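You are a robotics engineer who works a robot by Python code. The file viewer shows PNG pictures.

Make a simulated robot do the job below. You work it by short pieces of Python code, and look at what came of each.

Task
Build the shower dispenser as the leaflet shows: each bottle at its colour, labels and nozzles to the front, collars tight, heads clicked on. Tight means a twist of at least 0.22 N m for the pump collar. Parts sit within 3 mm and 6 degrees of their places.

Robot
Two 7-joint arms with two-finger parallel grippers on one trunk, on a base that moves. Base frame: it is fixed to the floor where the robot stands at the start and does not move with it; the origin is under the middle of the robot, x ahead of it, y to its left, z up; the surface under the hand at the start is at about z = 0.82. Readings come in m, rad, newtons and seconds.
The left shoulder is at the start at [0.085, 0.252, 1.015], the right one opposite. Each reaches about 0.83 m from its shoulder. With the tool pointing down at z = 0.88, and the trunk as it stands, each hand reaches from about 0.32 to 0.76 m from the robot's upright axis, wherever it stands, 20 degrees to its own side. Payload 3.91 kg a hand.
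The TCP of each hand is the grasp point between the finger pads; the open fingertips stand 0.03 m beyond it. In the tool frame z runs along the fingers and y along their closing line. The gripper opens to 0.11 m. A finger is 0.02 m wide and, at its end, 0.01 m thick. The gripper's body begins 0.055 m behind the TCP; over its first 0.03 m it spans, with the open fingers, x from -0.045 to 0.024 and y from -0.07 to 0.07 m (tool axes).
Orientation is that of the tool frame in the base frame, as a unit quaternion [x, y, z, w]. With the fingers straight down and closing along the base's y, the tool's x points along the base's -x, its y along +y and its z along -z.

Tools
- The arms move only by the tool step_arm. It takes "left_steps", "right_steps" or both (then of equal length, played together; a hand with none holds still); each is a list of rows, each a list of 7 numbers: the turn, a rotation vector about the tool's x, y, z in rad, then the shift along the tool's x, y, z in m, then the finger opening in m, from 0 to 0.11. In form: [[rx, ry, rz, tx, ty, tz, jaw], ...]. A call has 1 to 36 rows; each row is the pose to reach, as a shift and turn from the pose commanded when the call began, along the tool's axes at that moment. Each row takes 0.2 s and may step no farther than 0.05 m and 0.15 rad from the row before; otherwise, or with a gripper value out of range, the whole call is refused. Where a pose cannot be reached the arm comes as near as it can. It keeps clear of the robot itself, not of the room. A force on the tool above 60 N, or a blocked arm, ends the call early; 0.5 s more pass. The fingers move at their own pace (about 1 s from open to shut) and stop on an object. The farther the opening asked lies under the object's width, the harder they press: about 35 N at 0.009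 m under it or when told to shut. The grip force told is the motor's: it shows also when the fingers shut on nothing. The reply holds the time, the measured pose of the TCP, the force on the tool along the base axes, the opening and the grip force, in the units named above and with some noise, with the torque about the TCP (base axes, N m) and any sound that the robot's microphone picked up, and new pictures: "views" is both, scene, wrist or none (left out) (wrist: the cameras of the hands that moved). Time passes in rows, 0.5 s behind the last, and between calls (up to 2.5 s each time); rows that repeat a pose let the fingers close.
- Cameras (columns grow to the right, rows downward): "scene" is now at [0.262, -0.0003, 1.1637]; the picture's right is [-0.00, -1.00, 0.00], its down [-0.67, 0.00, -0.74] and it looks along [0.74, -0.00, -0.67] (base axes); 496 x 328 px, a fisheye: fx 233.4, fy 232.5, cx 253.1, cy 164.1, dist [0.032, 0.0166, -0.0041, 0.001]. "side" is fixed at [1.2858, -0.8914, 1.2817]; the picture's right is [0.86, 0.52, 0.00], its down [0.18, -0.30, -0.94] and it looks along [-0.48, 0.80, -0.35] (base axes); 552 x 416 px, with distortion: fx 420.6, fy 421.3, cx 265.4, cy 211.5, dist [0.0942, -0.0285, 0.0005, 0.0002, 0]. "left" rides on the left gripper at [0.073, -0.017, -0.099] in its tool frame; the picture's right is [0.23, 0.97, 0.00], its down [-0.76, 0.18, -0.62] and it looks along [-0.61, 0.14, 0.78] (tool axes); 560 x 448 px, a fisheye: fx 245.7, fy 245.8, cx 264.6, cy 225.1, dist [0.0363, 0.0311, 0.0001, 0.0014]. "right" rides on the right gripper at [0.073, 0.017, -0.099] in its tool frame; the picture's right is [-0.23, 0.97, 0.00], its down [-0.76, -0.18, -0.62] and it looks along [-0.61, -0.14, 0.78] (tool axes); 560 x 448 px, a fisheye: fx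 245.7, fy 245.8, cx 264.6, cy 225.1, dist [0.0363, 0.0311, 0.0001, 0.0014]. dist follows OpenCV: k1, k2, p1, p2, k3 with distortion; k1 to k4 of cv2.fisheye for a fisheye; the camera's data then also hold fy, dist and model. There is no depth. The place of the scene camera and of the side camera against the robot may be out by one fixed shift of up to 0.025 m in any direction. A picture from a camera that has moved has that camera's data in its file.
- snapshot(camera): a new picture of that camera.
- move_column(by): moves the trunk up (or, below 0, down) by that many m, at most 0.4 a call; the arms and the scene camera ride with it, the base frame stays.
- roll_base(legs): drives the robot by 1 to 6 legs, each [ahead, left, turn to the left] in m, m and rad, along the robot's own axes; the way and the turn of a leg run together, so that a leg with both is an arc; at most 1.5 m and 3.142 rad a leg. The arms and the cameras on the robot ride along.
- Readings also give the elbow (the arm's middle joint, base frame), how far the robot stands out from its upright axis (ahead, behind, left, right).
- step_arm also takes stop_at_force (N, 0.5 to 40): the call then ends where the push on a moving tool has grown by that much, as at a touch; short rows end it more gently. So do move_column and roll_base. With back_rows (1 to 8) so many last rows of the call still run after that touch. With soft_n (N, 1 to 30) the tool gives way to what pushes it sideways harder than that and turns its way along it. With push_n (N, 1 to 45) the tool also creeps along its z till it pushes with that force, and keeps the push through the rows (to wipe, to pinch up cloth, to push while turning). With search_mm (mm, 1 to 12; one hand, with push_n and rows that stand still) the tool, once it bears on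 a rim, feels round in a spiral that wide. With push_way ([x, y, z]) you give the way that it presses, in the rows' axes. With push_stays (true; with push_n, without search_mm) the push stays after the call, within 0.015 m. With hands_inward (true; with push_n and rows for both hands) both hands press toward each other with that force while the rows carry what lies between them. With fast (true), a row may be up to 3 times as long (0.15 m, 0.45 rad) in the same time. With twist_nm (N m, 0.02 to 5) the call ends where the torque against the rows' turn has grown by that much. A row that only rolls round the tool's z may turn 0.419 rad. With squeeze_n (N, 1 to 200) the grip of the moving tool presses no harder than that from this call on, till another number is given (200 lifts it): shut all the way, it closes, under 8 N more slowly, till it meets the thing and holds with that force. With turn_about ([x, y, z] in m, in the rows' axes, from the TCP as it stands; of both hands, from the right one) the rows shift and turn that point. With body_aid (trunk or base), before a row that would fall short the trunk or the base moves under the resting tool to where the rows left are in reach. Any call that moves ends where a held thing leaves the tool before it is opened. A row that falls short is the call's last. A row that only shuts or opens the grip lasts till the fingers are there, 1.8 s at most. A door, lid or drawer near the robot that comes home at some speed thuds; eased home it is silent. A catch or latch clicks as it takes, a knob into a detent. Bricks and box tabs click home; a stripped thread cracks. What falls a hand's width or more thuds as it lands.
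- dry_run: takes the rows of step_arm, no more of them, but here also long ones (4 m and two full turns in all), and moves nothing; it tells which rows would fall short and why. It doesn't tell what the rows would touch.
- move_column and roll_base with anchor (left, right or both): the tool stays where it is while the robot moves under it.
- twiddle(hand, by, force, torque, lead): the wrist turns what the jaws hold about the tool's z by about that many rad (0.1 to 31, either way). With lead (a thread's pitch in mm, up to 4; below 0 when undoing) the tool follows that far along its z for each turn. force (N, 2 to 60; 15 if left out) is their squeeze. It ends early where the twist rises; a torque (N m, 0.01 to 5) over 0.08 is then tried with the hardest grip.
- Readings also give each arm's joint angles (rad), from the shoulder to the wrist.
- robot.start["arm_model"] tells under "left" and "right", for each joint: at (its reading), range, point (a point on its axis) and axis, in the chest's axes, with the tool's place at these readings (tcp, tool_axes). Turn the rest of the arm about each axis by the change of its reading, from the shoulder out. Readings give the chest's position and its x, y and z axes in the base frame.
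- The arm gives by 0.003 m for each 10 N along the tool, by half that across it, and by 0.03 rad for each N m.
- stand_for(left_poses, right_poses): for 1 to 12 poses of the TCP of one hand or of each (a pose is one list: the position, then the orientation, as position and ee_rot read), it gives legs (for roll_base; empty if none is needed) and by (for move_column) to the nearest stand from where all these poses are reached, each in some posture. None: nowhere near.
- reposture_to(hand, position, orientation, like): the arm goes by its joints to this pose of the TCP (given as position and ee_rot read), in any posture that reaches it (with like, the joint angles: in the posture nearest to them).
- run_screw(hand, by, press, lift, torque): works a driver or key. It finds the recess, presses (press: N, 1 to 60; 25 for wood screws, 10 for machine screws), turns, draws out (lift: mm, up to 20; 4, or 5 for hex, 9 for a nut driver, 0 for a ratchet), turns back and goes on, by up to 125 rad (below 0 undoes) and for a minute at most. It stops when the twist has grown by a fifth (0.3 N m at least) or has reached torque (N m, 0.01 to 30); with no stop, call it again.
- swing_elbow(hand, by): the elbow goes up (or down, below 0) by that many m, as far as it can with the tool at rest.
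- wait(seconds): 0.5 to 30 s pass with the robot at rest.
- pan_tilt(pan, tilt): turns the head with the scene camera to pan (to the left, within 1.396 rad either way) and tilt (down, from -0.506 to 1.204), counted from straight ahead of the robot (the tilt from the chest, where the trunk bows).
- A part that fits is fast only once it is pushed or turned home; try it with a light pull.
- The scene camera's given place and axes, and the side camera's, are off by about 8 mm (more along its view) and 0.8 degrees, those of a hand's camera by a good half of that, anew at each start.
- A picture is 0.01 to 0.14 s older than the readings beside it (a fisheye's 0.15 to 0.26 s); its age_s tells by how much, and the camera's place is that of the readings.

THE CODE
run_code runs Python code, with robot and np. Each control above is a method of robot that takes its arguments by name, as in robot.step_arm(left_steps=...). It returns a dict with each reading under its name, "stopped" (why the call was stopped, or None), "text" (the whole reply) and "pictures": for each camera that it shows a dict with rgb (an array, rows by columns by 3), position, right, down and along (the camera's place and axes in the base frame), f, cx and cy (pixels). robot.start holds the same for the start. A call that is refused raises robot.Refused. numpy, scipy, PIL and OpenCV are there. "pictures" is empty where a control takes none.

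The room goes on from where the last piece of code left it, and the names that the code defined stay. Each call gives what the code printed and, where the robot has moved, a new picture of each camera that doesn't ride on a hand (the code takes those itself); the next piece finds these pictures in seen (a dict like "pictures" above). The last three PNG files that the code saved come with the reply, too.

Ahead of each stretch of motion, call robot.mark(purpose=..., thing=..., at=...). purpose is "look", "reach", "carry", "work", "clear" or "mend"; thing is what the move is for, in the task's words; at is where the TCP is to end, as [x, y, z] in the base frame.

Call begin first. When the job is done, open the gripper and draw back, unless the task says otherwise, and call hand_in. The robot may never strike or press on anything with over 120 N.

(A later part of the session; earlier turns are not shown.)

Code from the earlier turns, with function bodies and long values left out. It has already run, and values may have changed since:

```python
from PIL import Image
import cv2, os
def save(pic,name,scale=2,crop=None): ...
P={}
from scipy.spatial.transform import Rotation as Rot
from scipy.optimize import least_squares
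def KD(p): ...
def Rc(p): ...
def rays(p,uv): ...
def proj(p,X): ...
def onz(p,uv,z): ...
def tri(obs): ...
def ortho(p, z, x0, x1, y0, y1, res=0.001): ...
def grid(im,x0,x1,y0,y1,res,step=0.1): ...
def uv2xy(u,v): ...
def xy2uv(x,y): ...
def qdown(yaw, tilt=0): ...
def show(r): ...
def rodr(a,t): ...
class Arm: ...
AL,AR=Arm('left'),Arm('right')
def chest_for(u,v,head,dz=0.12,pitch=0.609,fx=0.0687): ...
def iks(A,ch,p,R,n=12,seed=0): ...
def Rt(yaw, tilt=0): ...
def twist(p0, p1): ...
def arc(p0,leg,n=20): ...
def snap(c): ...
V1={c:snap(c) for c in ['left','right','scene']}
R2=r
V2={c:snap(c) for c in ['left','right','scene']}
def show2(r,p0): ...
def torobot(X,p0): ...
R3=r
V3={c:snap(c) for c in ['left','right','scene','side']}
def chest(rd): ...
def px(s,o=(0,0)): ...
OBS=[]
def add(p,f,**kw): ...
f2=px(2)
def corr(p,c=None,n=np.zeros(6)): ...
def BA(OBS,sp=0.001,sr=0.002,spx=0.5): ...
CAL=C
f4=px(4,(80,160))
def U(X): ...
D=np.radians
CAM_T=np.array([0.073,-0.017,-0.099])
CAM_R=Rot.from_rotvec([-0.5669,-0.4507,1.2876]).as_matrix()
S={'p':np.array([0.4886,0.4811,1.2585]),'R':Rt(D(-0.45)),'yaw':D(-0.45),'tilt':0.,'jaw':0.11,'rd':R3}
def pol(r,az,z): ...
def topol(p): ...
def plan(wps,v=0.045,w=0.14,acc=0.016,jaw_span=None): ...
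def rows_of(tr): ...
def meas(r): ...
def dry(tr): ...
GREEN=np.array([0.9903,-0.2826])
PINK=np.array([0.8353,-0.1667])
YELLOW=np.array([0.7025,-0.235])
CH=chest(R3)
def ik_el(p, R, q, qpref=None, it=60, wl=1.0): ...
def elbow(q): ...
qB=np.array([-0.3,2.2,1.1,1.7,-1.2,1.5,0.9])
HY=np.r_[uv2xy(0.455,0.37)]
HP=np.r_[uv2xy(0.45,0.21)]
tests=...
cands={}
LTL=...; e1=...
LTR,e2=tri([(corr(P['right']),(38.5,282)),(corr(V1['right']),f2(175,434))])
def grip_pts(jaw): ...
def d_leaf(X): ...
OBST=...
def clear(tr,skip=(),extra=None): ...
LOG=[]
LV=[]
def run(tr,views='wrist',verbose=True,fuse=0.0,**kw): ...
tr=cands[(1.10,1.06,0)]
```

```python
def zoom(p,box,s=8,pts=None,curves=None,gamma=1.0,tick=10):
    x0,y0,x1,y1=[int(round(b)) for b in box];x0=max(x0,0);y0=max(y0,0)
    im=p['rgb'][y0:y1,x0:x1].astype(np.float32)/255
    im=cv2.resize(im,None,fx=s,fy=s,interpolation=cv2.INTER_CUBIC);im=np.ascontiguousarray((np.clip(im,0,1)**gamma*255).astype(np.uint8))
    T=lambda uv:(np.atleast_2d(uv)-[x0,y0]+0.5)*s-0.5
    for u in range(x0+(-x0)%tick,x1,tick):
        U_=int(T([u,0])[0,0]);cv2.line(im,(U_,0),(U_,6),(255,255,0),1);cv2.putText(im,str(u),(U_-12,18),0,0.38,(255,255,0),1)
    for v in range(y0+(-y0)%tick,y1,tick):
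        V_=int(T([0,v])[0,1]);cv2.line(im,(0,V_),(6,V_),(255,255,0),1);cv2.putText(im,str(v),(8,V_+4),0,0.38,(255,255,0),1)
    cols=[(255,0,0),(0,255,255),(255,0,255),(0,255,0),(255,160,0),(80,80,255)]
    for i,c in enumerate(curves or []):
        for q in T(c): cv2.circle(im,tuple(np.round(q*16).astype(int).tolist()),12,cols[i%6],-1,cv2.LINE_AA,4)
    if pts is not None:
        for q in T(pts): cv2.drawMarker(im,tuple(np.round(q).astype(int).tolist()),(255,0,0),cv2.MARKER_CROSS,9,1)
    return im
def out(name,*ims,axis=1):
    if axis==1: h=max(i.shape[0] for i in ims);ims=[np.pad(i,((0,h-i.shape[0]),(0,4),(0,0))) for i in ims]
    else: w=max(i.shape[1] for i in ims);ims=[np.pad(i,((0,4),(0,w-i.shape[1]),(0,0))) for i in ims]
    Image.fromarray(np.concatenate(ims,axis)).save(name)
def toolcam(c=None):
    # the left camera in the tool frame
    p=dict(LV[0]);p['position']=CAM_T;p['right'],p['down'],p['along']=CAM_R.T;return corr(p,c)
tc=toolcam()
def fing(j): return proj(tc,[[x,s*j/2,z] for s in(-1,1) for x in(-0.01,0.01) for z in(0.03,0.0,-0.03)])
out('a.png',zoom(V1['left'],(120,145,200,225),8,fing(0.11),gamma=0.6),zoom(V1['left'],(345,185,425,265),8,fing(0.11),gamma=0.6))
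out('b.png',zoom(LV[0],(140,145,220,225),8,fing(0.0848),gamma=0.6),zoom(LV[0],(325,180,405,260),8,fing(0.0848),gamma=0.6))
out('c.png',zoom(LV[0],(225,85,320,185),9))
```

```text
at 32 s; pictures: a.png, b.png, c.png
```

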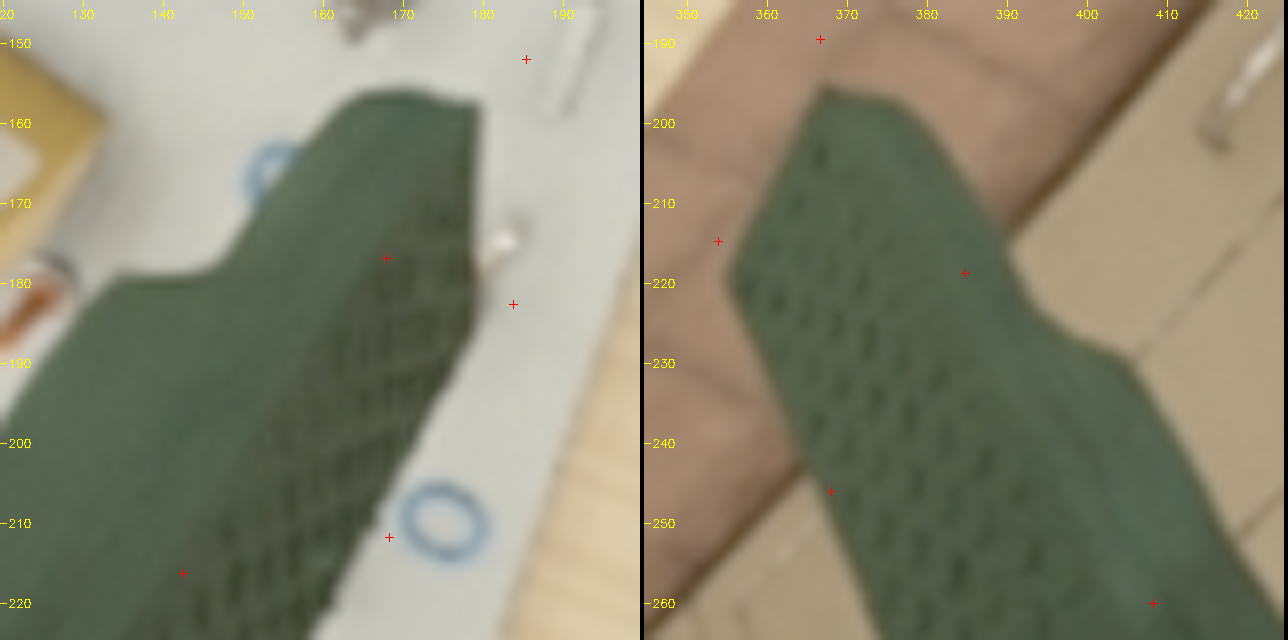

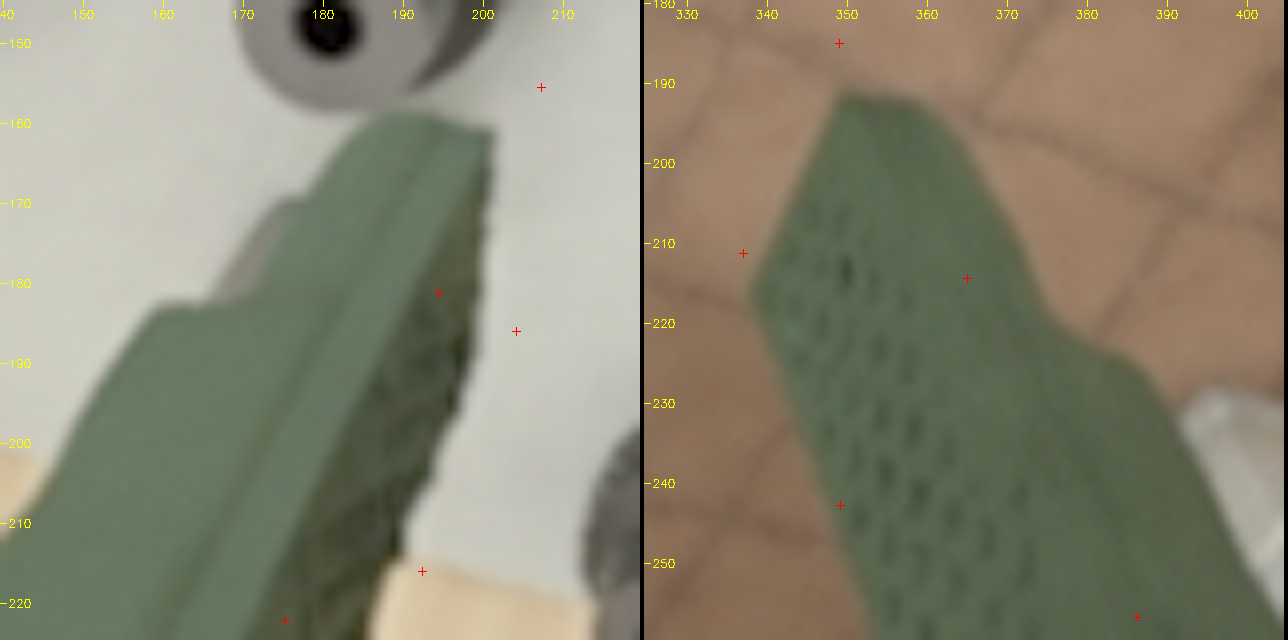

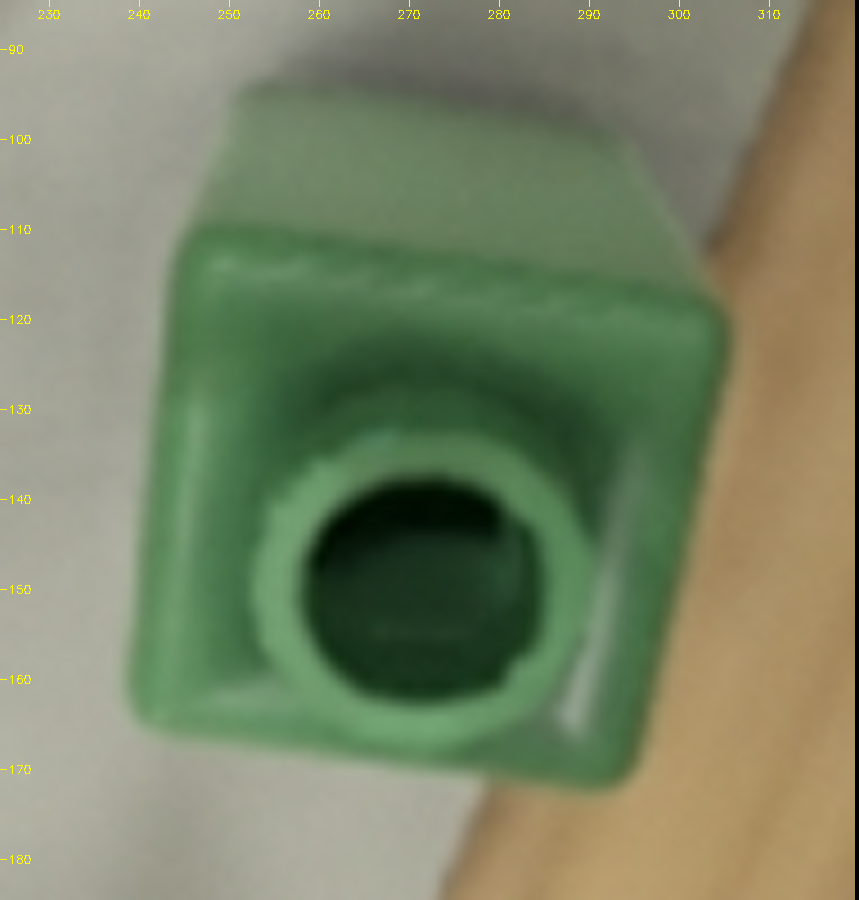

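```python
from scipy.ndimage import map_coordinates,gaussian_filter
def samp(img,uv): return np.stack([map_coordinates(img[...,c],[uv[...,1],uv[...,0]],order=1,mode='nearest') for c in range(img.shape[2])],-1)
def edges(p,uv,n,w=2.5,sign=None,chan=None,sig=0.5):
    """strongest edge along the normals n within +-w px. chan: weights over rgb; sign: +1 rises along n"""
    img=gaussian_filter(p['rgb'].astype(float),(sig,sig,0));t=np.arange(-w-0.5,w+0.51,0.25)
    pr=samp(img,uv[:,None,:]+t[None,:,None]*n[:,None,:]);g=pr[:,4:]-pr[:,:-4];t=t[2:-2]
    if chan is None and sign is None: m=np.linalg.norm(g,axis=2)
    else:
        m=g@np.array(chan if chan is not None else [1/3]*3,float);m=m*sign if sign else abs(m)
    k=m.argmax(1);i=np.arange(len(k));pk=m[i,k]
    wt=np.maximum(m-0.6*pk[:,None],0)*(abs(t[None]-t[k][:,None])<=1.3);o=(wt*t).sum(1)/np.maximum(wt.sum(1),1e-9)
    ok=(k>0)&(k<len(t)-1)&(uv[:,0]>2)&(uv[:,1]>2)&(uv[:,0]<p['rgb'].shape[1]-3)&(uv[:,1]<p['rgb'].shape[0]-3)
    return uv+o[:,None]*n,np.where(ok,pk,0)
def circ(c,r,ang=None):
    a=np.linspace(0,2*np.pi,48,endpoint=False) if ang is None else ang
    return np.array(c,float)+r*np.c_[np.cos(a),np.sin(a),0*a]
def cedges(p,c,r,w=2.5,ang=None,**kw):
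    a=np.linspace(0,2*np.pi,48,endpoint=False) if ang is None else ang
    uv=proj(p,circ(c,r,a));t=proj(p,circ(c,r,a+1e-3))-uv;n=np.c_[t[:,1],-t[:,0]];n/=np.linalg.norm(n,axis=1)[:,None]
    n*=np.sign(((proj(p,circ(c,r*1.01,a))-uv)*n).sum(1))[:,None]
    e,s=edges(p,uv,n,w,**kw);return a,e,n,s
def fitcirc(p,c,r,ws=(4,2.5,1.5),fixr=False,ang=None,thr=4,**kw):
    c=np.array(c,float)
    for w in ws:
        a,e,n,s=cedges(p,c,r,w,ang,**kw);m=s>thr
        f=lambda x:((proj(p,circ([x[0],x[1],c[2]],r if fixr else x[2],a[m]))-e[m])*n[m]).sum(1)
        o=least_squares(f,[c[0],c[1],r],loss='cauchy',f_scale=0.4,x_scale=1e-3);c[:2]=o.x[:2];r=r if fixr else o.x[2]
    return c,r,float(np.median(abs(o.fun))),e[m]
def center_px(p,uv,z,r,**kw):
    pc=corr(p);c,r,md,e=fitcirc(pc,onz(pc,[uv],z)[0],r,**kw);return proj(pc,c)[0],c,r,md
v=LV[0]
for k,(uv,z,r) in dict(ng=((271.6,150),0.944,0.0105),p2=((149,122.3),0.957,0.0065),c2=((181,148),0.87,0.004),c3=((225,225.3),0.87,0.004),c1=((320,7.3),0.87,0.004)).items():
    u,c,r,md=center_px(v,uv,z,r,sign=1);print(k,u,c,round(r,4),md);OBS.append((v,k,u))
add(v,f2,s3=(168,349),tFR=(512,461),tNR=(20,334))
add(P['side'],f4,c3=(588,636),c2=(640,482),p2=(710,279))
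FING=[(0.11,-1,1,(179.7,157.7)),(0.11,1,1,(366.8,195.3)),(0.11,1,-1,(354.8,219.8)),(0.11,-1,-1,(179.3,185.5)),(0.0848,-1,1,(201.5,161.0)),(0.0848,1,1,(349.0,191.3)),(0.0848,1,-1,(337.8,216.3))]
def BA(OBS,sp=0.001,sr=0.002,spx=0.5):
    views=[];[views.append(p) for p,_,_ in OBS if not any(p is v for v in views)]
    names=sorted({k for _,k,_ in OBS});cams=['left','right','scene','side'];X0=[]
    for k in names:
        o=[(corr(p),uv) for p,kk,uv in OBS if kk==k];X0.append(tri(o)[0] if len(o)>1 else onz(o[0][0],[o[0][1]],0.825)[0])
    grp=[[(names.index(k),uv) for p,k,uv in OBS if p is v] for v in views];nv=len(views)
    def un(x): return {c:x[9*i:9*i+9] for i,c in enumerate(cams)},x[39:39+6*nv].reshape(-1,6),x[39+6*nv:].reshape(-1,3),x[36:39]
    def f(x):
        C,N,X,F=un(x);r=[]
        for v,g,n in zip(views,grp,N): r.append(((proj(corr(best(v),C[v['name']],n),X[[i for i,_ in g]])-np.array([u for _,u in g]))/spx).ravel())
        r.append(((proj(toolcam(C['left']),[[sx*(0.009+F[0]),sy*(j/2+F[1]),0.03+F[2]] for j,sy,sx,_ in FING])-np.array([a[3] for a in FING]))/0.4).ravel())
        r.append(F/[0.002,0.0005,0.001])
        r.append((N/np.array([np.r_[[sp]*3,[sr]*3]*(0.6 if 'pm' in v else 1) for v in views])).ravel())
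        for c in cams: r.append(C[c]/(np.r_[[0.004]*3,[0.006]*3,[1e-5]*3] if c in('left','right') else np.r_[[0.008]*3,[0.01]*3,[0.015]*3]))
        return np.concatenate(r)
    s=least_squares(f,np.r_[np.concatenate([CAL[c] for c in cams]),np.zeros(3+6*nv),np.ravel(X0)],loss='soft_l1',f_scale=2,x_scale=0.001)
    C,N,X,F=un(s.x);sd=np.sqrt(np.diag(np.linalg.pinv(s.jac.T@s.jac)))
    res=s.fun[:2*len(OBS)]*spx;print('rms px',res.std(),'max',abs(res).max(),'finger',F,'res',(s.fun[2*len(OBS):2*len(OBS)+2*len(FING)]*0.4).round(1))
    for v,n in zip(views,N): v['n']=n
    return C,dict(zip(names,X)),N,un(sd)
def best(v):
    if 'pm' not in v: return v
    q=dict(v);q['position']=v['pm']+v['Rm']@CAM_T;q['right'],q['down'],q['along']=(v['Rm']@CAM_R).T;return q
def cam(v): return corr(best(v),None,v.get('n',np.zeros(6)))
C,X,N,SD=BA(OBS);CAL=C
print(C['left'],SD[0]['left']);print(N[-1]);print('cam in tool',toolcam()['position'])
for k,w in X.items(): print(k,w,end='; ')
def sq(c,yaw,h,z,n=12,rad=0.0):
    t=np.linspace(-1,1,n)*(h-rad);pts=np.r_[np.c_[np.full(n,h),t],np.c_[-t,np.full(n,h)],np.c_[np.full(n,-h),-t],np.c_[t,np.full(n,-h)]]
    return np.c_[pts@Rot.from_euler('z',D(yaw)).as_matrix()[:2,:2].T+np.array(c)[:2],np.full(4*n,z)]
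pc=cam(v);B=(0.94,1.04,-0.335,-0.235,0.0002)
out('a.png',grid(ortho(pc,0.924,*B),*B,step=0.01),grid(ortho(pc,0.828,*B),*B,step=0.01))
```

```text
ng [271.5984 150.5357] [ 0.9887 -0.2853  0.944 ] 0.0112 0.0976459230261086
p2 [148.1889 122.8208] [ 0.8918 -0.2624  0.957 ] 0.0077 0.07085462148758635
c2 [180.5037 147.7673] [ 0.8878 -0.3172  0.87  ] 0.0054 0.030602172441375454
c3 [223.464  225.2515] [ 0.9388 -0.4279  0.87  ] 0.0051 0.06514748304169421
c1 [319.5322   7.3319] [ 1.0225 -0.1579  0.87  ] 0.0059 0.06539067766012921
rms px 0.4126424791908376 max 2.6415225993514753 finger [ 0.0004  0.001  -0.0003] res [ 0.1  0.   0.2  0.2 -0.1 -0.6 -0.5  1.2  0.4  0.2  0.3 -0.2 -0.2 -0.6]
[-0.0056 -0.0021  0.0068 -0.0057 -0.005   0.0094 -0.      0.      0.    ] [0.0003 0.0007 0.0015 0.0023 0.0017 0.0014 0.     0.     0.    ]
[-0.      0.0004 -0.0007  0.0006 -0.0011 -0.0009]
cam in tool [ 0.0692 -0.0218 -0.0924]
TNL [0.4143 0.4113 0.8187]; TNR [ 0.1909 -0.5822  0.8286]; c1 [ 1.0239 -0.1576  0.8693]; c2 [ 0.8906 -0.3146  0.8704]; c3 [ 0.9409 -0.425   0.8692]; hFL [0.5851 0.2967 0.8317]; hFR [0.5183 0.0388 0.8334]; hNL [0.4944 0.3219 0.83  ]; hNR [0.4252 0.0632 0.8301]; ng [ 0.9904 -0.2838  0.9415]; np_ [ 0.8354 -0.167   0.9429]; ny [ 0.7018 -0.2346  0.943 ]; p1 [ 0.9211 -0.1459  0.9562]; p2 [ 0.8951 -0.2602  0.9565]; s1 [ 0.8287 -0.089   0.8303]; s2 [ 0.7094 -0.1397  0.8311]; s3 [ 0.7044 -0.3761  0.8284]; tFL [ 1.0689 -0.1207  0.8254]; tFR [ 0.9862 -0.4683  0.8241]; tNL [ 0.6211 -0.0094  0.8258]; tNR [ 0.5378 -0.3594  0.8263];
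at 32 s; pictures: a.png
```

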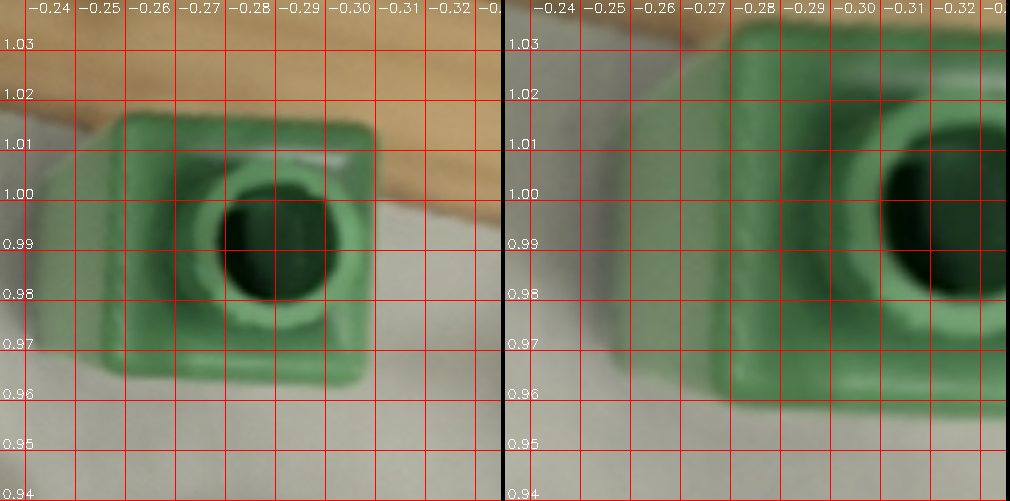

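```python
def fitsq(p,c,yaw,h,z,sides=(0,1,2,3),ws=(3,2,1.5),n=14,rad=0.006,fixh=False,thr=3,**kw):
    x=np.array([c[0],c[1],yaw,h],float);sel=np.concatenate([np.arange(n)+n*s for s in sides])
    pts=lambda x:sq(x[:2],x[2],h if fixh else x[3],z,n,rad)[sel]
    for w in ws:
        uv=proj(p,pts(x));uv4=uv.reshape(-1,n,2);t=np.gradient(uv4,axis=1).reshape(-1,2);nn=np.c_[t[:,1],-t[:,0]];nn/=np.linalg.norm(nn,axis=1)[:,None]
        big=proj(p,sq(x[:2],x[2],x[3]+0.001,z,n,rad+0.001)[sel]);nn*=np.sign(((big-uv)*nn).sum(1))[:,None]
        e,s=edges(p,uv,nn,w,**kw);m=s>thr
        o=least_squares(lambda y:((proj(p,pts(y))-e)*nn).sum(1)[m],x,loss='cauchy',f_scale=0.4,x_scale=[1e-3,1e-3,1,1e-3]);x=o.x
    return x,float(np.median(abs(o.fun))),e[m]
x,md,e=fitsq(cam(LV[0]),(0.990,-0.283),-3,0.026,0.925);print(x,md)
GREEN=(x[:2]+X['ng'][:2])/2;gy=x[2]+90
def hold_rows(tr,jaw,n=1):
    p,R,j,y,t=tr[-1];return tr+[(p,R,jaw,y,t)]*n
tr=plan([(np.r_[GREEN,0.97],gy,0,0.075),(np.r_[GREEN,0.907],gy,0,0.072)],v=0.035)
tr=hold_rows(hold_rows(tr,0.072),0.0)
print(len(tr),dry(tr),clear(tr,skip=['green']))
if 'every row' in dry(tr):
    r=run(tr,squeeze_n=20);save(LV[-1],'l.png',2)
```

```text
[ 0.9901 -0.2823 -2.8122  0.0266] 0.09959772759554678
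9 every row is in reach {'p2': (0.012, 6), 'tray': (0.051, 6), 'p3': (0.054, 8), 'p1': (0.071, 8), 'pink': (0.089, 6)}
t 35.3 pos [ 0.99   -0.2826  0.9066] d mm [-0.2  0.4 -0.4] dr mrad [0.6 1.3 2.8] spread [0.6 0.8 0.1]
  q [2.068, 2.135, -1.707, 0.888, -1.504, 1.473, -2.857] elbow [1.0632, 0.0182, 1.1217] chest z 1.1413
  F [-0.5, -0.6, 1.5] T [0.02, 0.01, 0.01] jaw 0.0536 17.5 stopped: None {'left_mean force': [-0.22, -0.17, 0.76], 'right_mean force': [0.11, -0.15, -0.05], "left joints allow a turn about the tool's z of": [0.0, -5.934]} view 1
at 35 s; pictures: scene, side, l.png
```

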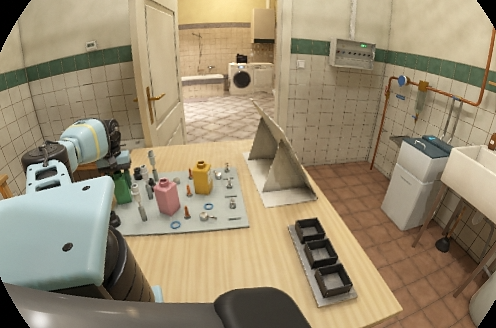

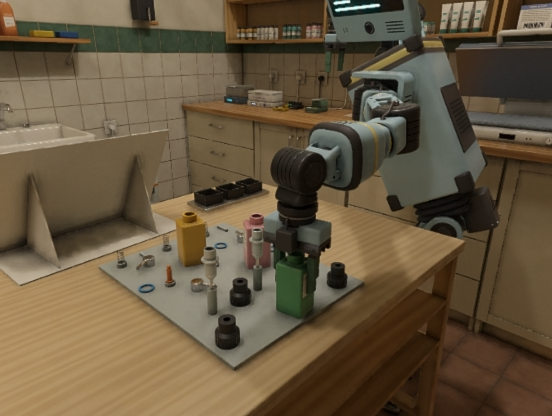

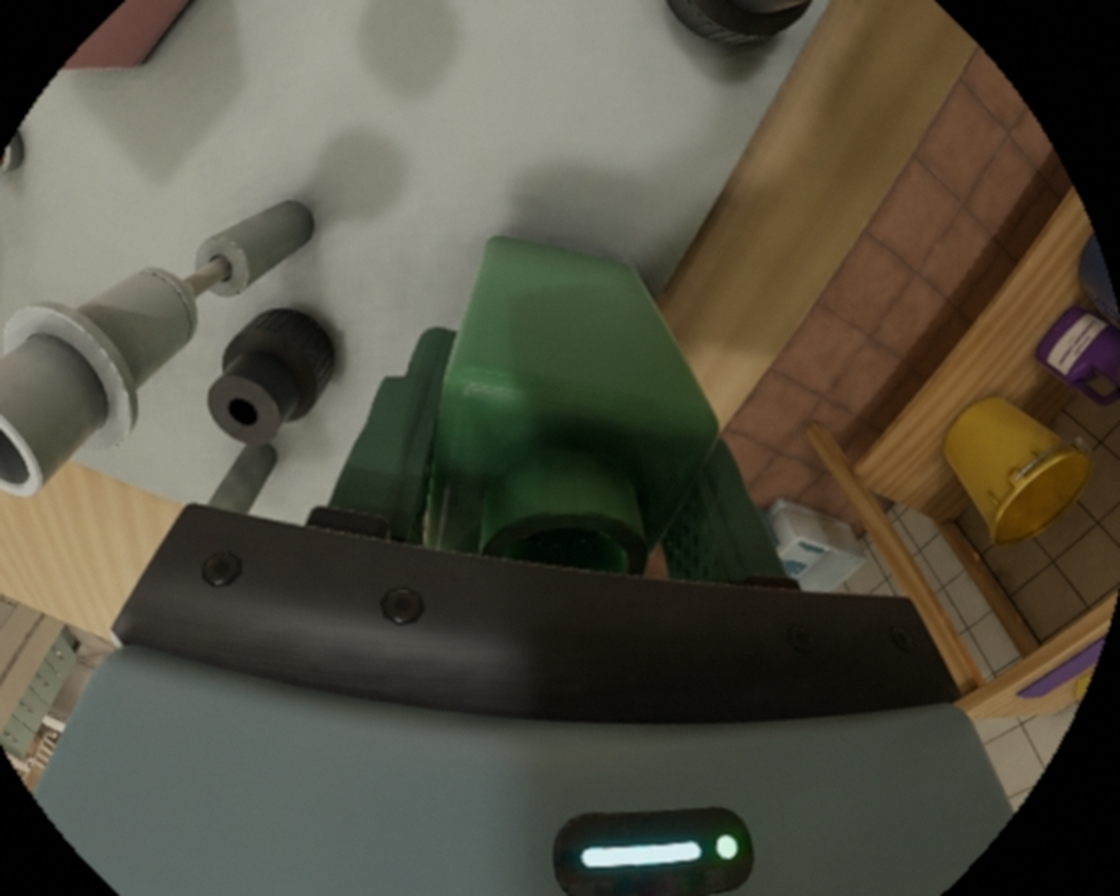

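```python
def orthoR(p,c,yaw,z,hx,hy,res=0.0003,step=0.01):
    # up = direction yaw+180 (front at the bottom), centred on c
    a=np.arange(-hx,hx,res);b=np.arange(-hy,hy,res);Bb,Aa=np.meshgrid(b,a)
    f=np.array([np.cos(D(yaw)),np.sin(D(yaw))]);rt=np.array([-f[1],f[0]])
    XY=np.array(c)[:2]+Aa.reshape(-1,1)*f+Bb.reshape(-1,1)*rt
    uv=proj(p,np.c_[XY,np.full(len(XY),z)]).astype(np.float32)
    im=cv2.remap(p['rgb'],uv[:,0].reshape(Aa.shape),uv[:,1].reshape(Aa.shape),cv2.INTER_CUBIC)
    if step:
        for t in np.arange(-20,21)*step:
            for (h,ax) in((hx,0),(hy,1)):
                if abs(t)<h:
                    k=int(round((t+h)/res));L=12 if abs(t)>1e-9 else 30
                    if ax==0: cv2.line(im,(0,k),(L,k),(255,0,0),1);cv2.putText(im,'%d'%round(t*1e3),(14,k+4),0,0.35,(255,0,0),1)
                    else: cv2.line(im,(k,0),(k,L),(255,0,0),1);cv2.putText(im,'%d'%round(t*1e3),(k-10,24),0,0.35,(255,0,0),1)
    return im
HC=np.mean([X[k] for k in('hNL','hNR','hFL','hFR')],0);print(HC)
out('a.png',*[orthoR(cam(p),HC,165.3,0.858,0.06,0.15) for p in(P['left'],V2['left'],V3['left'])],axis=0)
out('b.png',zoom(V3['scene'],(280,210,365,312),8,gamma=0.6),zoom(P['scene'],(92,168,250,268),5,gamma=0.6))
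```

```text
[0.5057 0.1801 0.8313]
at 35 s; pictures: a.png, b.png
```

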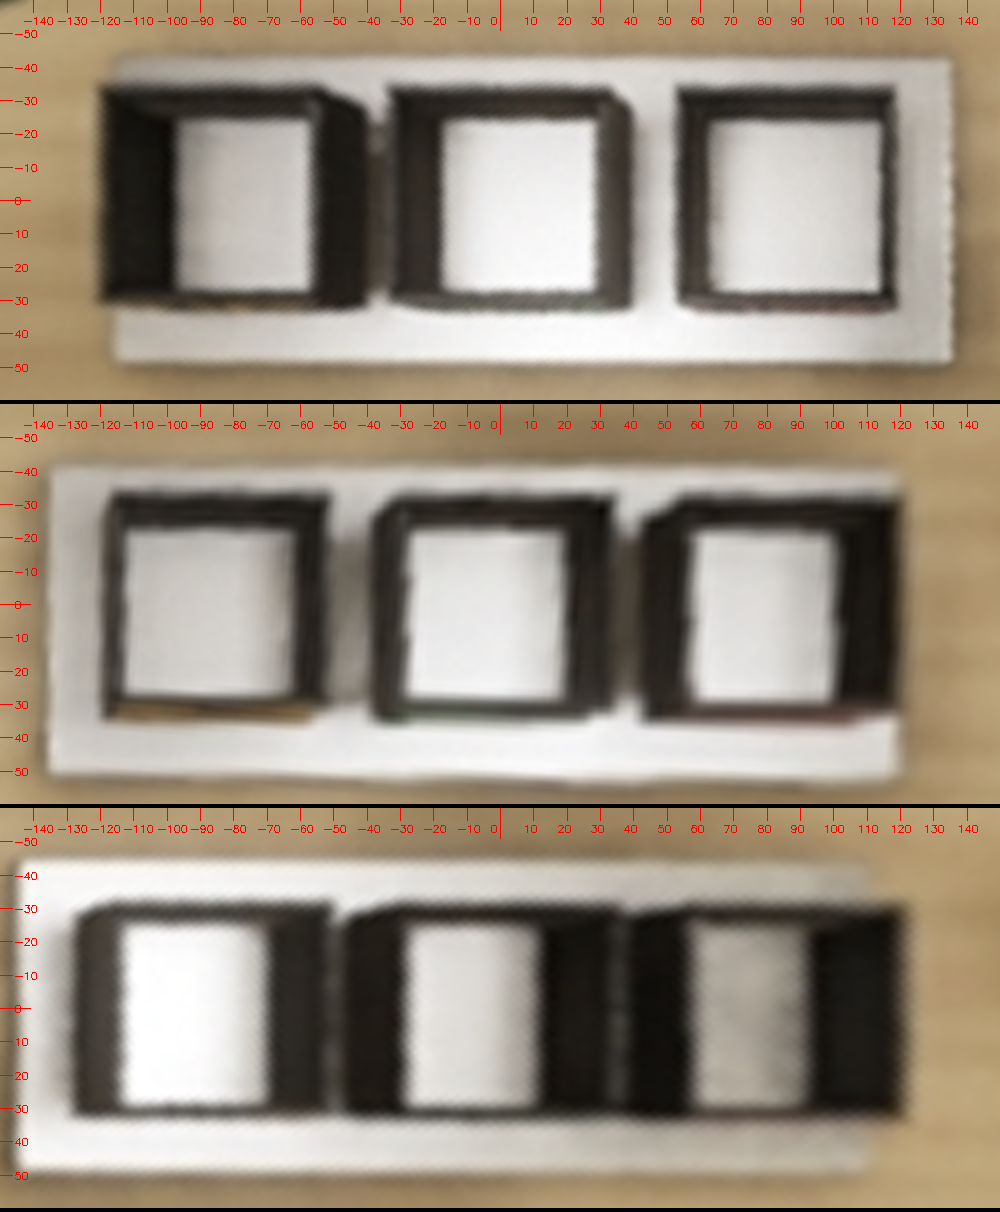

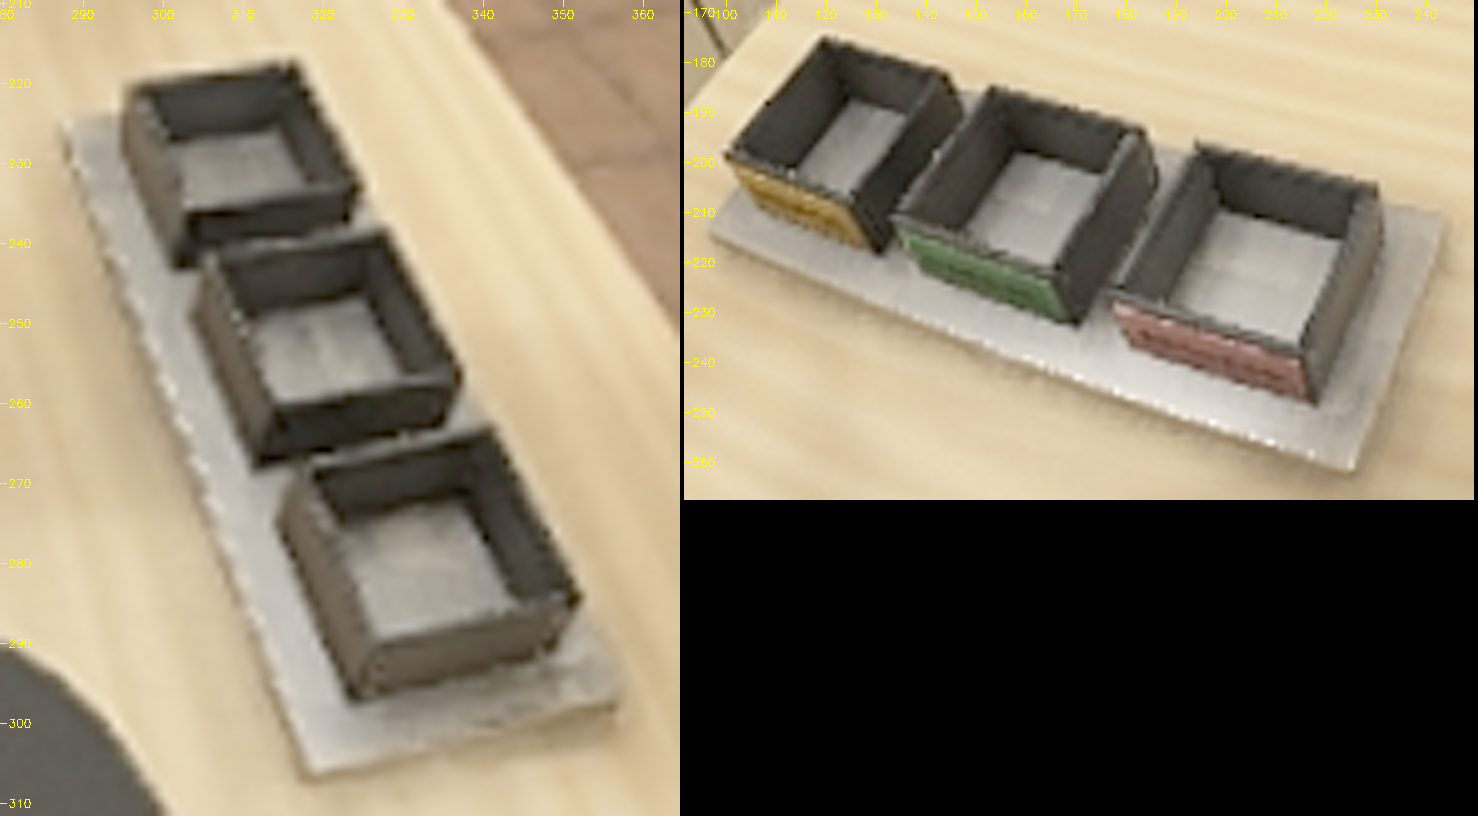

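```python
HY_=165.2;HF=np.array([np.cos(D(HY_)),np.sin(D(HY_))]);HRt=np.array([-HF[1],HF[0]])
SL={'yellow':HC[:2]-0.086*HRt,'green':HC[:2].copy(),'pink':HC[:2]+0.086*HRt};print(SL,{k:topol(np.r_[v,0]) for k,v in SL.items()})
BOT=np.array([[x,y,z] for x in(-0.027,0.027) for y in(-0.027,0.027) for z in(0.081,0.03)])
S['jaw']=0.0
tr=plan([(np.r_[GREEN,1.0],gy,0,0),(np.r_[GREEN+[-0.005,0.015],1.06],gy+8,0,0),(pol(0.47,262,1.075),150,0,0),(pol(0.39,228,1.04),215,0,0),(np.r_[SL['green'],0.985],HY_+90,0,0),(np.r_[SL['green'],0.957],HY_+90,0,0)])
print(len(tr),dry(tr),clear(tr[4:],skip=['green'],extra=BOT))
if 'every row' in dry(tr) and len(tr)<=36:
    robot.mark(purpose="carry",thing="green bottle",at=[*map(float,SL['green']),0.912])
    r=run(tr);save(LV[-1],'l.png',2)
```

```text
{'yellow': array([0.5277, 0.2633]), 'green': array([0.5057, 0.1801]), 'pink': array([0.4838, 0.097 ])} {'yellow': (np.float64(0.387), np.float64(187.6)), 'green': (np.float64(0.427), np.float64(198.4)), 'pink': (np.float64(0.48), np.float64(207.0))}
28 every row is in reach {'p1': (0.034, 4), 'p2': (0.035, 3), 'pink': (0.044, 9), 'tray': (0.05, 23), 'leaf': (0.08, 16)}
t 41.3 pos [0.505  0.1797 0.9558] d mm [-0.8 -0.4 -1.2] dr mrad [ 1.2  2.4 -3.1] spread [0.9 0.4 0.5]
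  q [1.587, 1.157, -0.953, 1.876, -1.689, 1.803, 1.967] elbow [0.7625, 0.0203, 1.0773] chest z 1.1411
  F [0.2, 0.0, -0.7] T [-0.03, 0.02, -0.02] jaw 0.0537 20.5 stopped: None {"left joints allow a turn about the tool's z of": [4.887, -1.047]} view 2
at 41 s; pictures: scene, side, l.png
```

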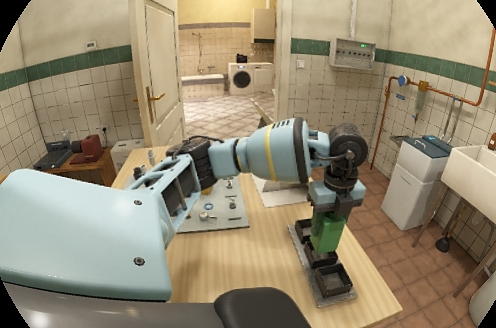

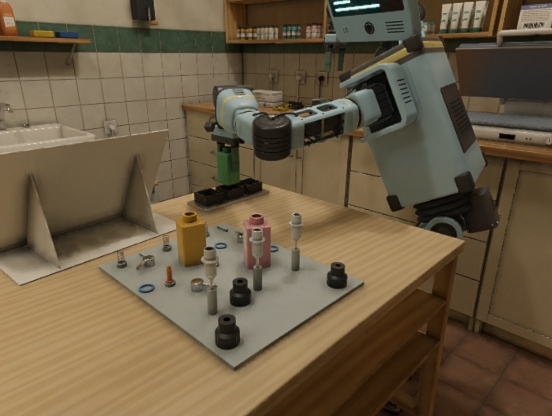

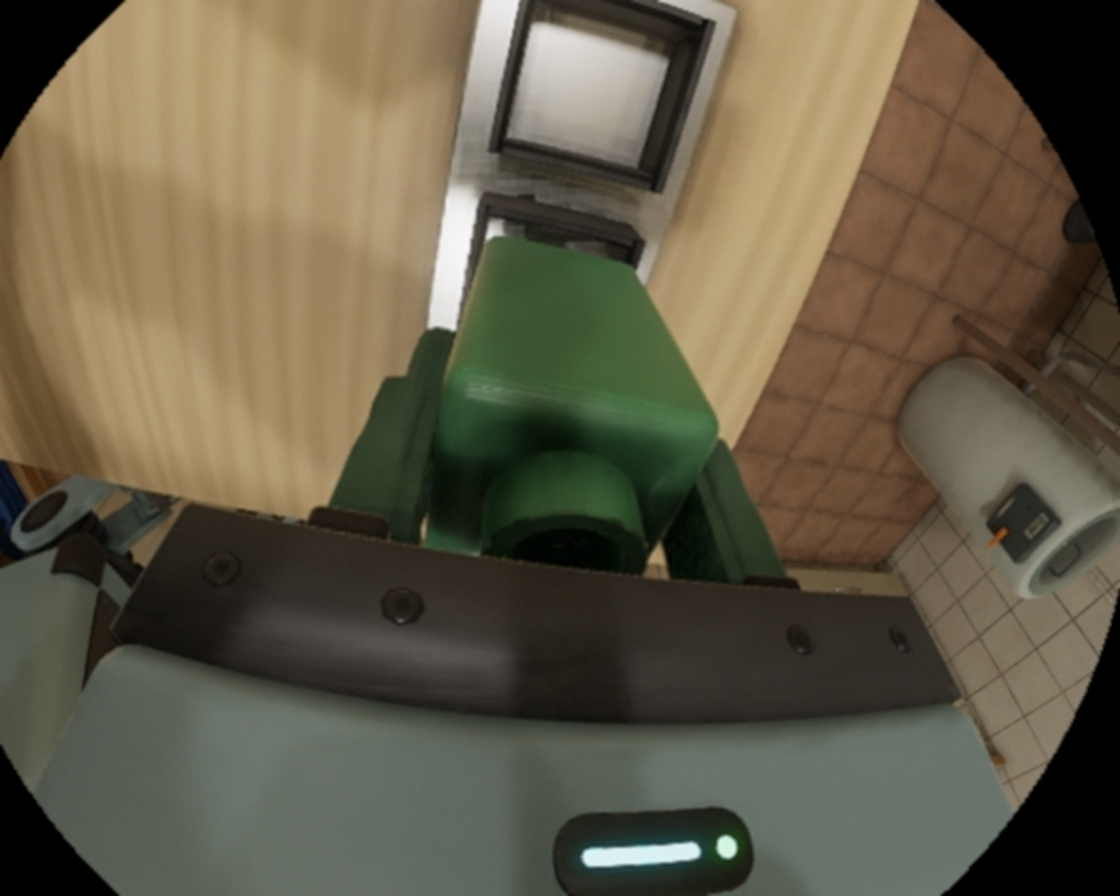

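```python
v=LV[-1];pc=cam(v)
out('a.png',orthoR(pc,v['pm'],HY_,0.860,0.05,0.135,0.0002),orthoR(pc,v['pm'],HY_,v['pm'][2]-0.081,0.05,0.135,0.0002),axis=0)
cs=[proj(pc,sq(SL[k],HY_,h,0.86,10)) for k in('pink','green') for h in(0.033,0.0285)]+[proj(pc,sq(v['pm'],HY_,0.027,v['pm'][2]-0.081,10))]
out('b.png',zoom(v,(215,0,380,160),7,curves=cs,gamma=0.6))
print(v['pm'],SL['green'])
```

```text
[0.505  0.1797 0.9558] [0.5057 0.1801]
at 41 s; pictures: a.png, b.png
```

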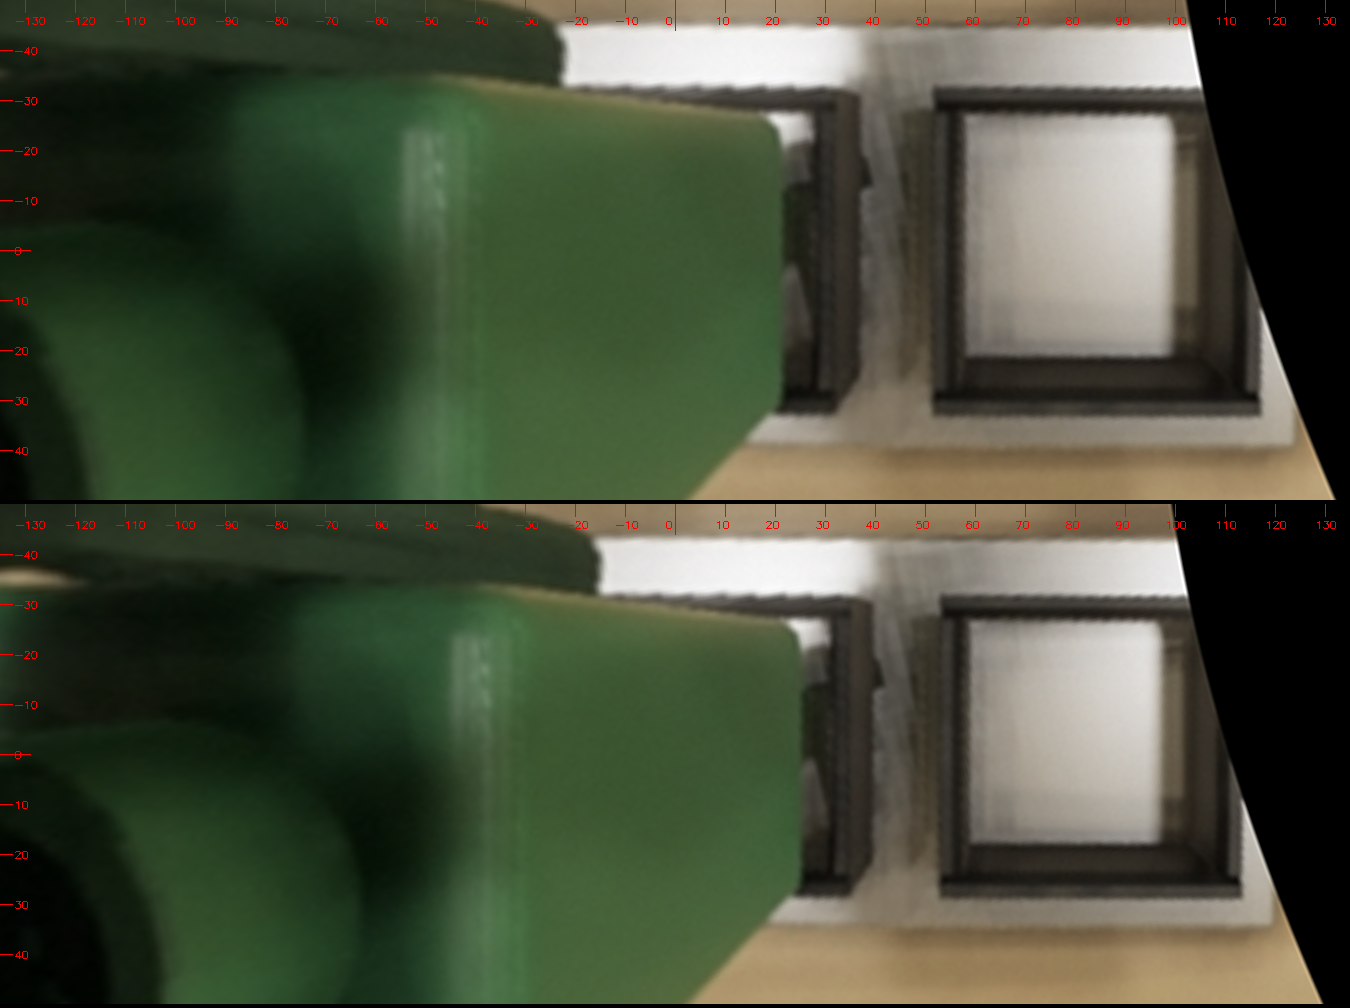

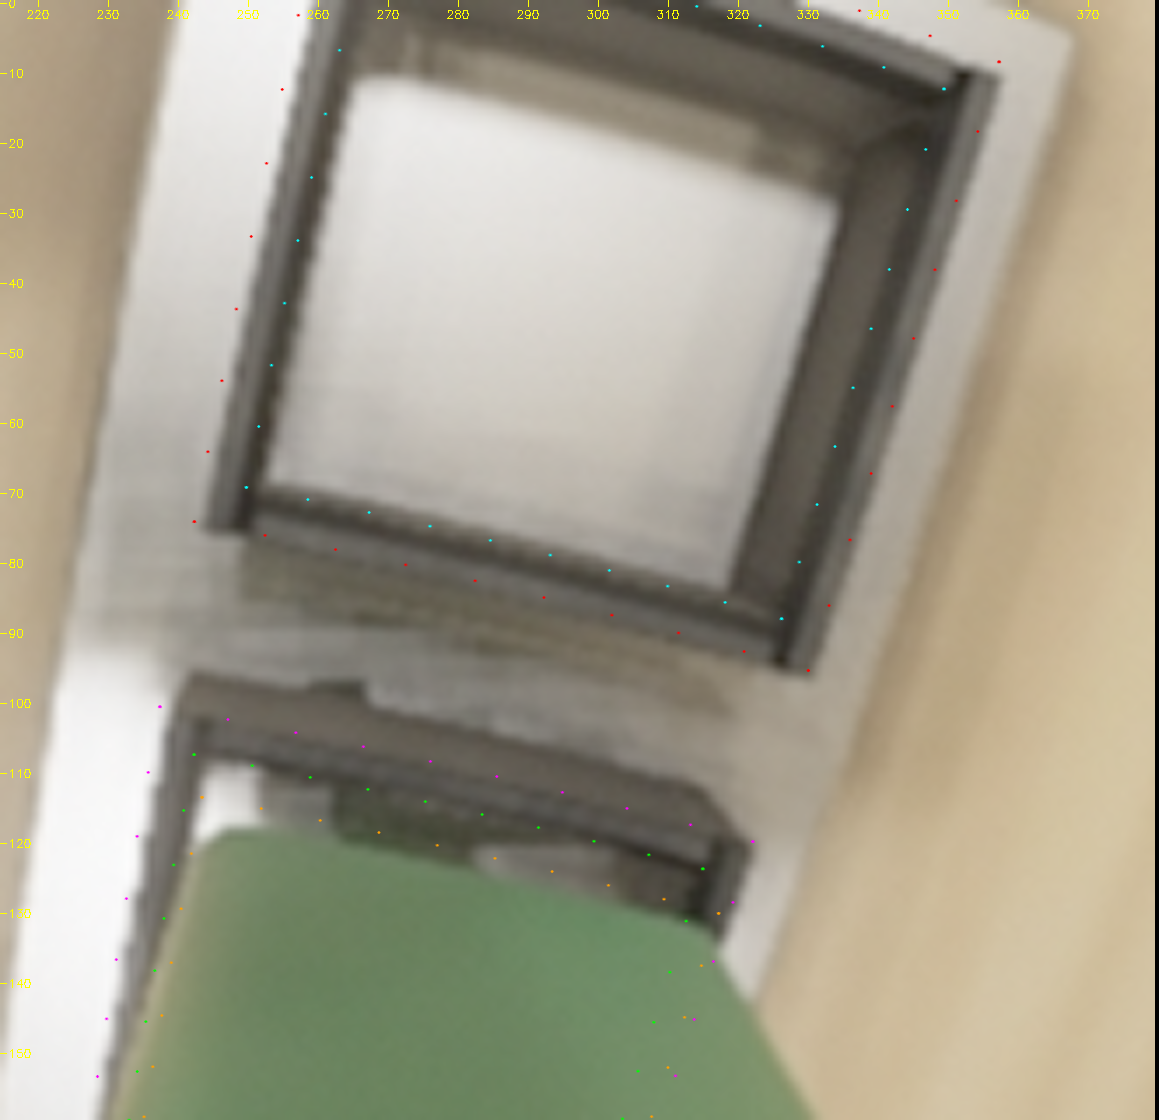

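```python
SL['green']=v['pm'][:2]+0.0002*HF-0.0003*HRt
SL['pink']=SL['green']+0.085*HRt;SL['yellow']=SL['green']-0.085*HRt
tgt=S['p'][:2]+0.0002*HF+0.0006*HRt
tr=plan([(np.r_[tgt,0.945],HY_+90,0,0),(np.r_[tgt,0.9105],HY_+90,0,0)],v=0.012,acc=0.008)
r=run(tr,stop_at_force=10);save(LV[-1],'l.png',2)
```

```text
t 43.7 pos [0.5045 0.1796 0.9093] d mm [-0.9  0.  -1.2] dr mrad [ 1.6  1.8 -4.1] spread [0.1 0.2 0.4]
  q [1.496, 1.161, -0.984, 1.873, -1.751, 1.7, 1.953] elbow [0.7677, 0.0195, 1.0643] chest z 1.1411
  F [0.1, 0.3, 0.3] T [0.02, -0.01, -0.03] jaw 0.0537 20.7 stopped: None {"left joints allow a turn about the tool's z of": [4.887, -1.047]} view 3
at 44 s; pictures: scene, side, l.png
```

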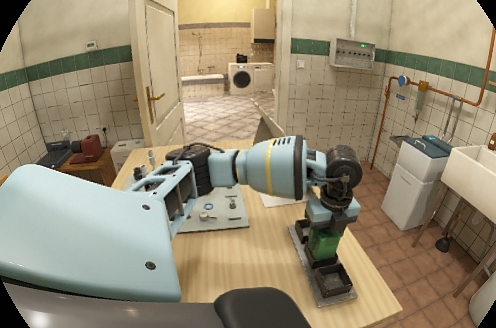

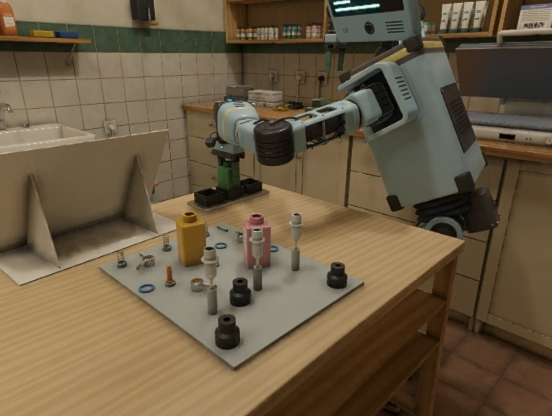

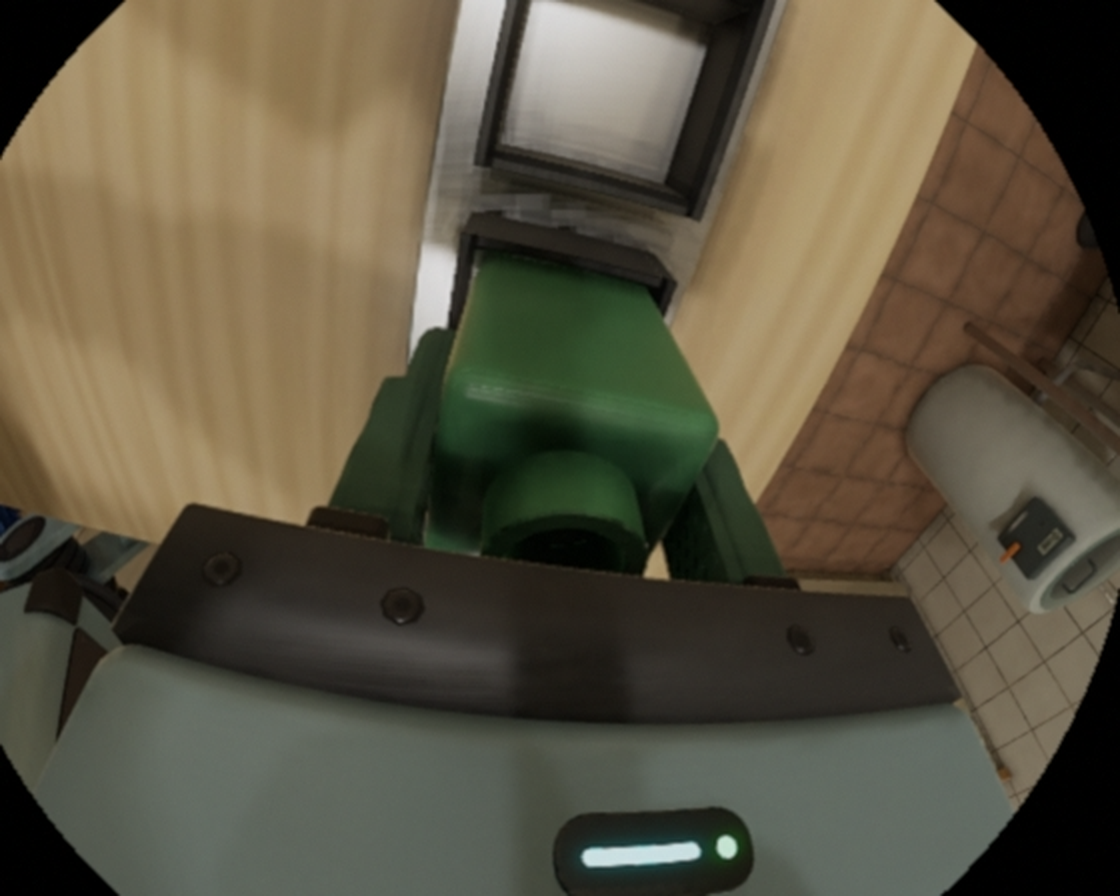

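```python
tr=plan([(np.r_[tgt,0.907],HY_+90,0,0)],v=0.003,acc=0.008);tr=hold_rows(tr,0.0,2)
r=run(tr,stop_at_force=6)
```

```text
t 44.9 pos [0.5045 0.1796 0.9094] d mm [-0.9 -0.   2.4] dr mrad [ 0.6  1.8 -3.3] spread [0.1 0.2 0.6]
  q [1.496, 1.161, -0.983, 1.873, -1.752, 1.702, 1.955] elbow [0.7667, 0.0219, 1.0642] chest z 1.1411
  F [-0.4, -0.7, 0.7] T [-0.04, -0.06, 0.02] jaw 0.0537 21.0 stopped: stopped in row 3 (left hand): the force on the tool changed by as much as was asked; the commanded pose now lies on the row's line, as far along as the tool got {"left joints allow a turn about the tool's z of": [4.887, -1.047], 'stopped in row 3 (left hand)': "the force on the tool changed by as much as was asked; the commanded pose now lies on the row's line, as far along as the tool got"} view 4
at 45 s; pictures: scene, side
```

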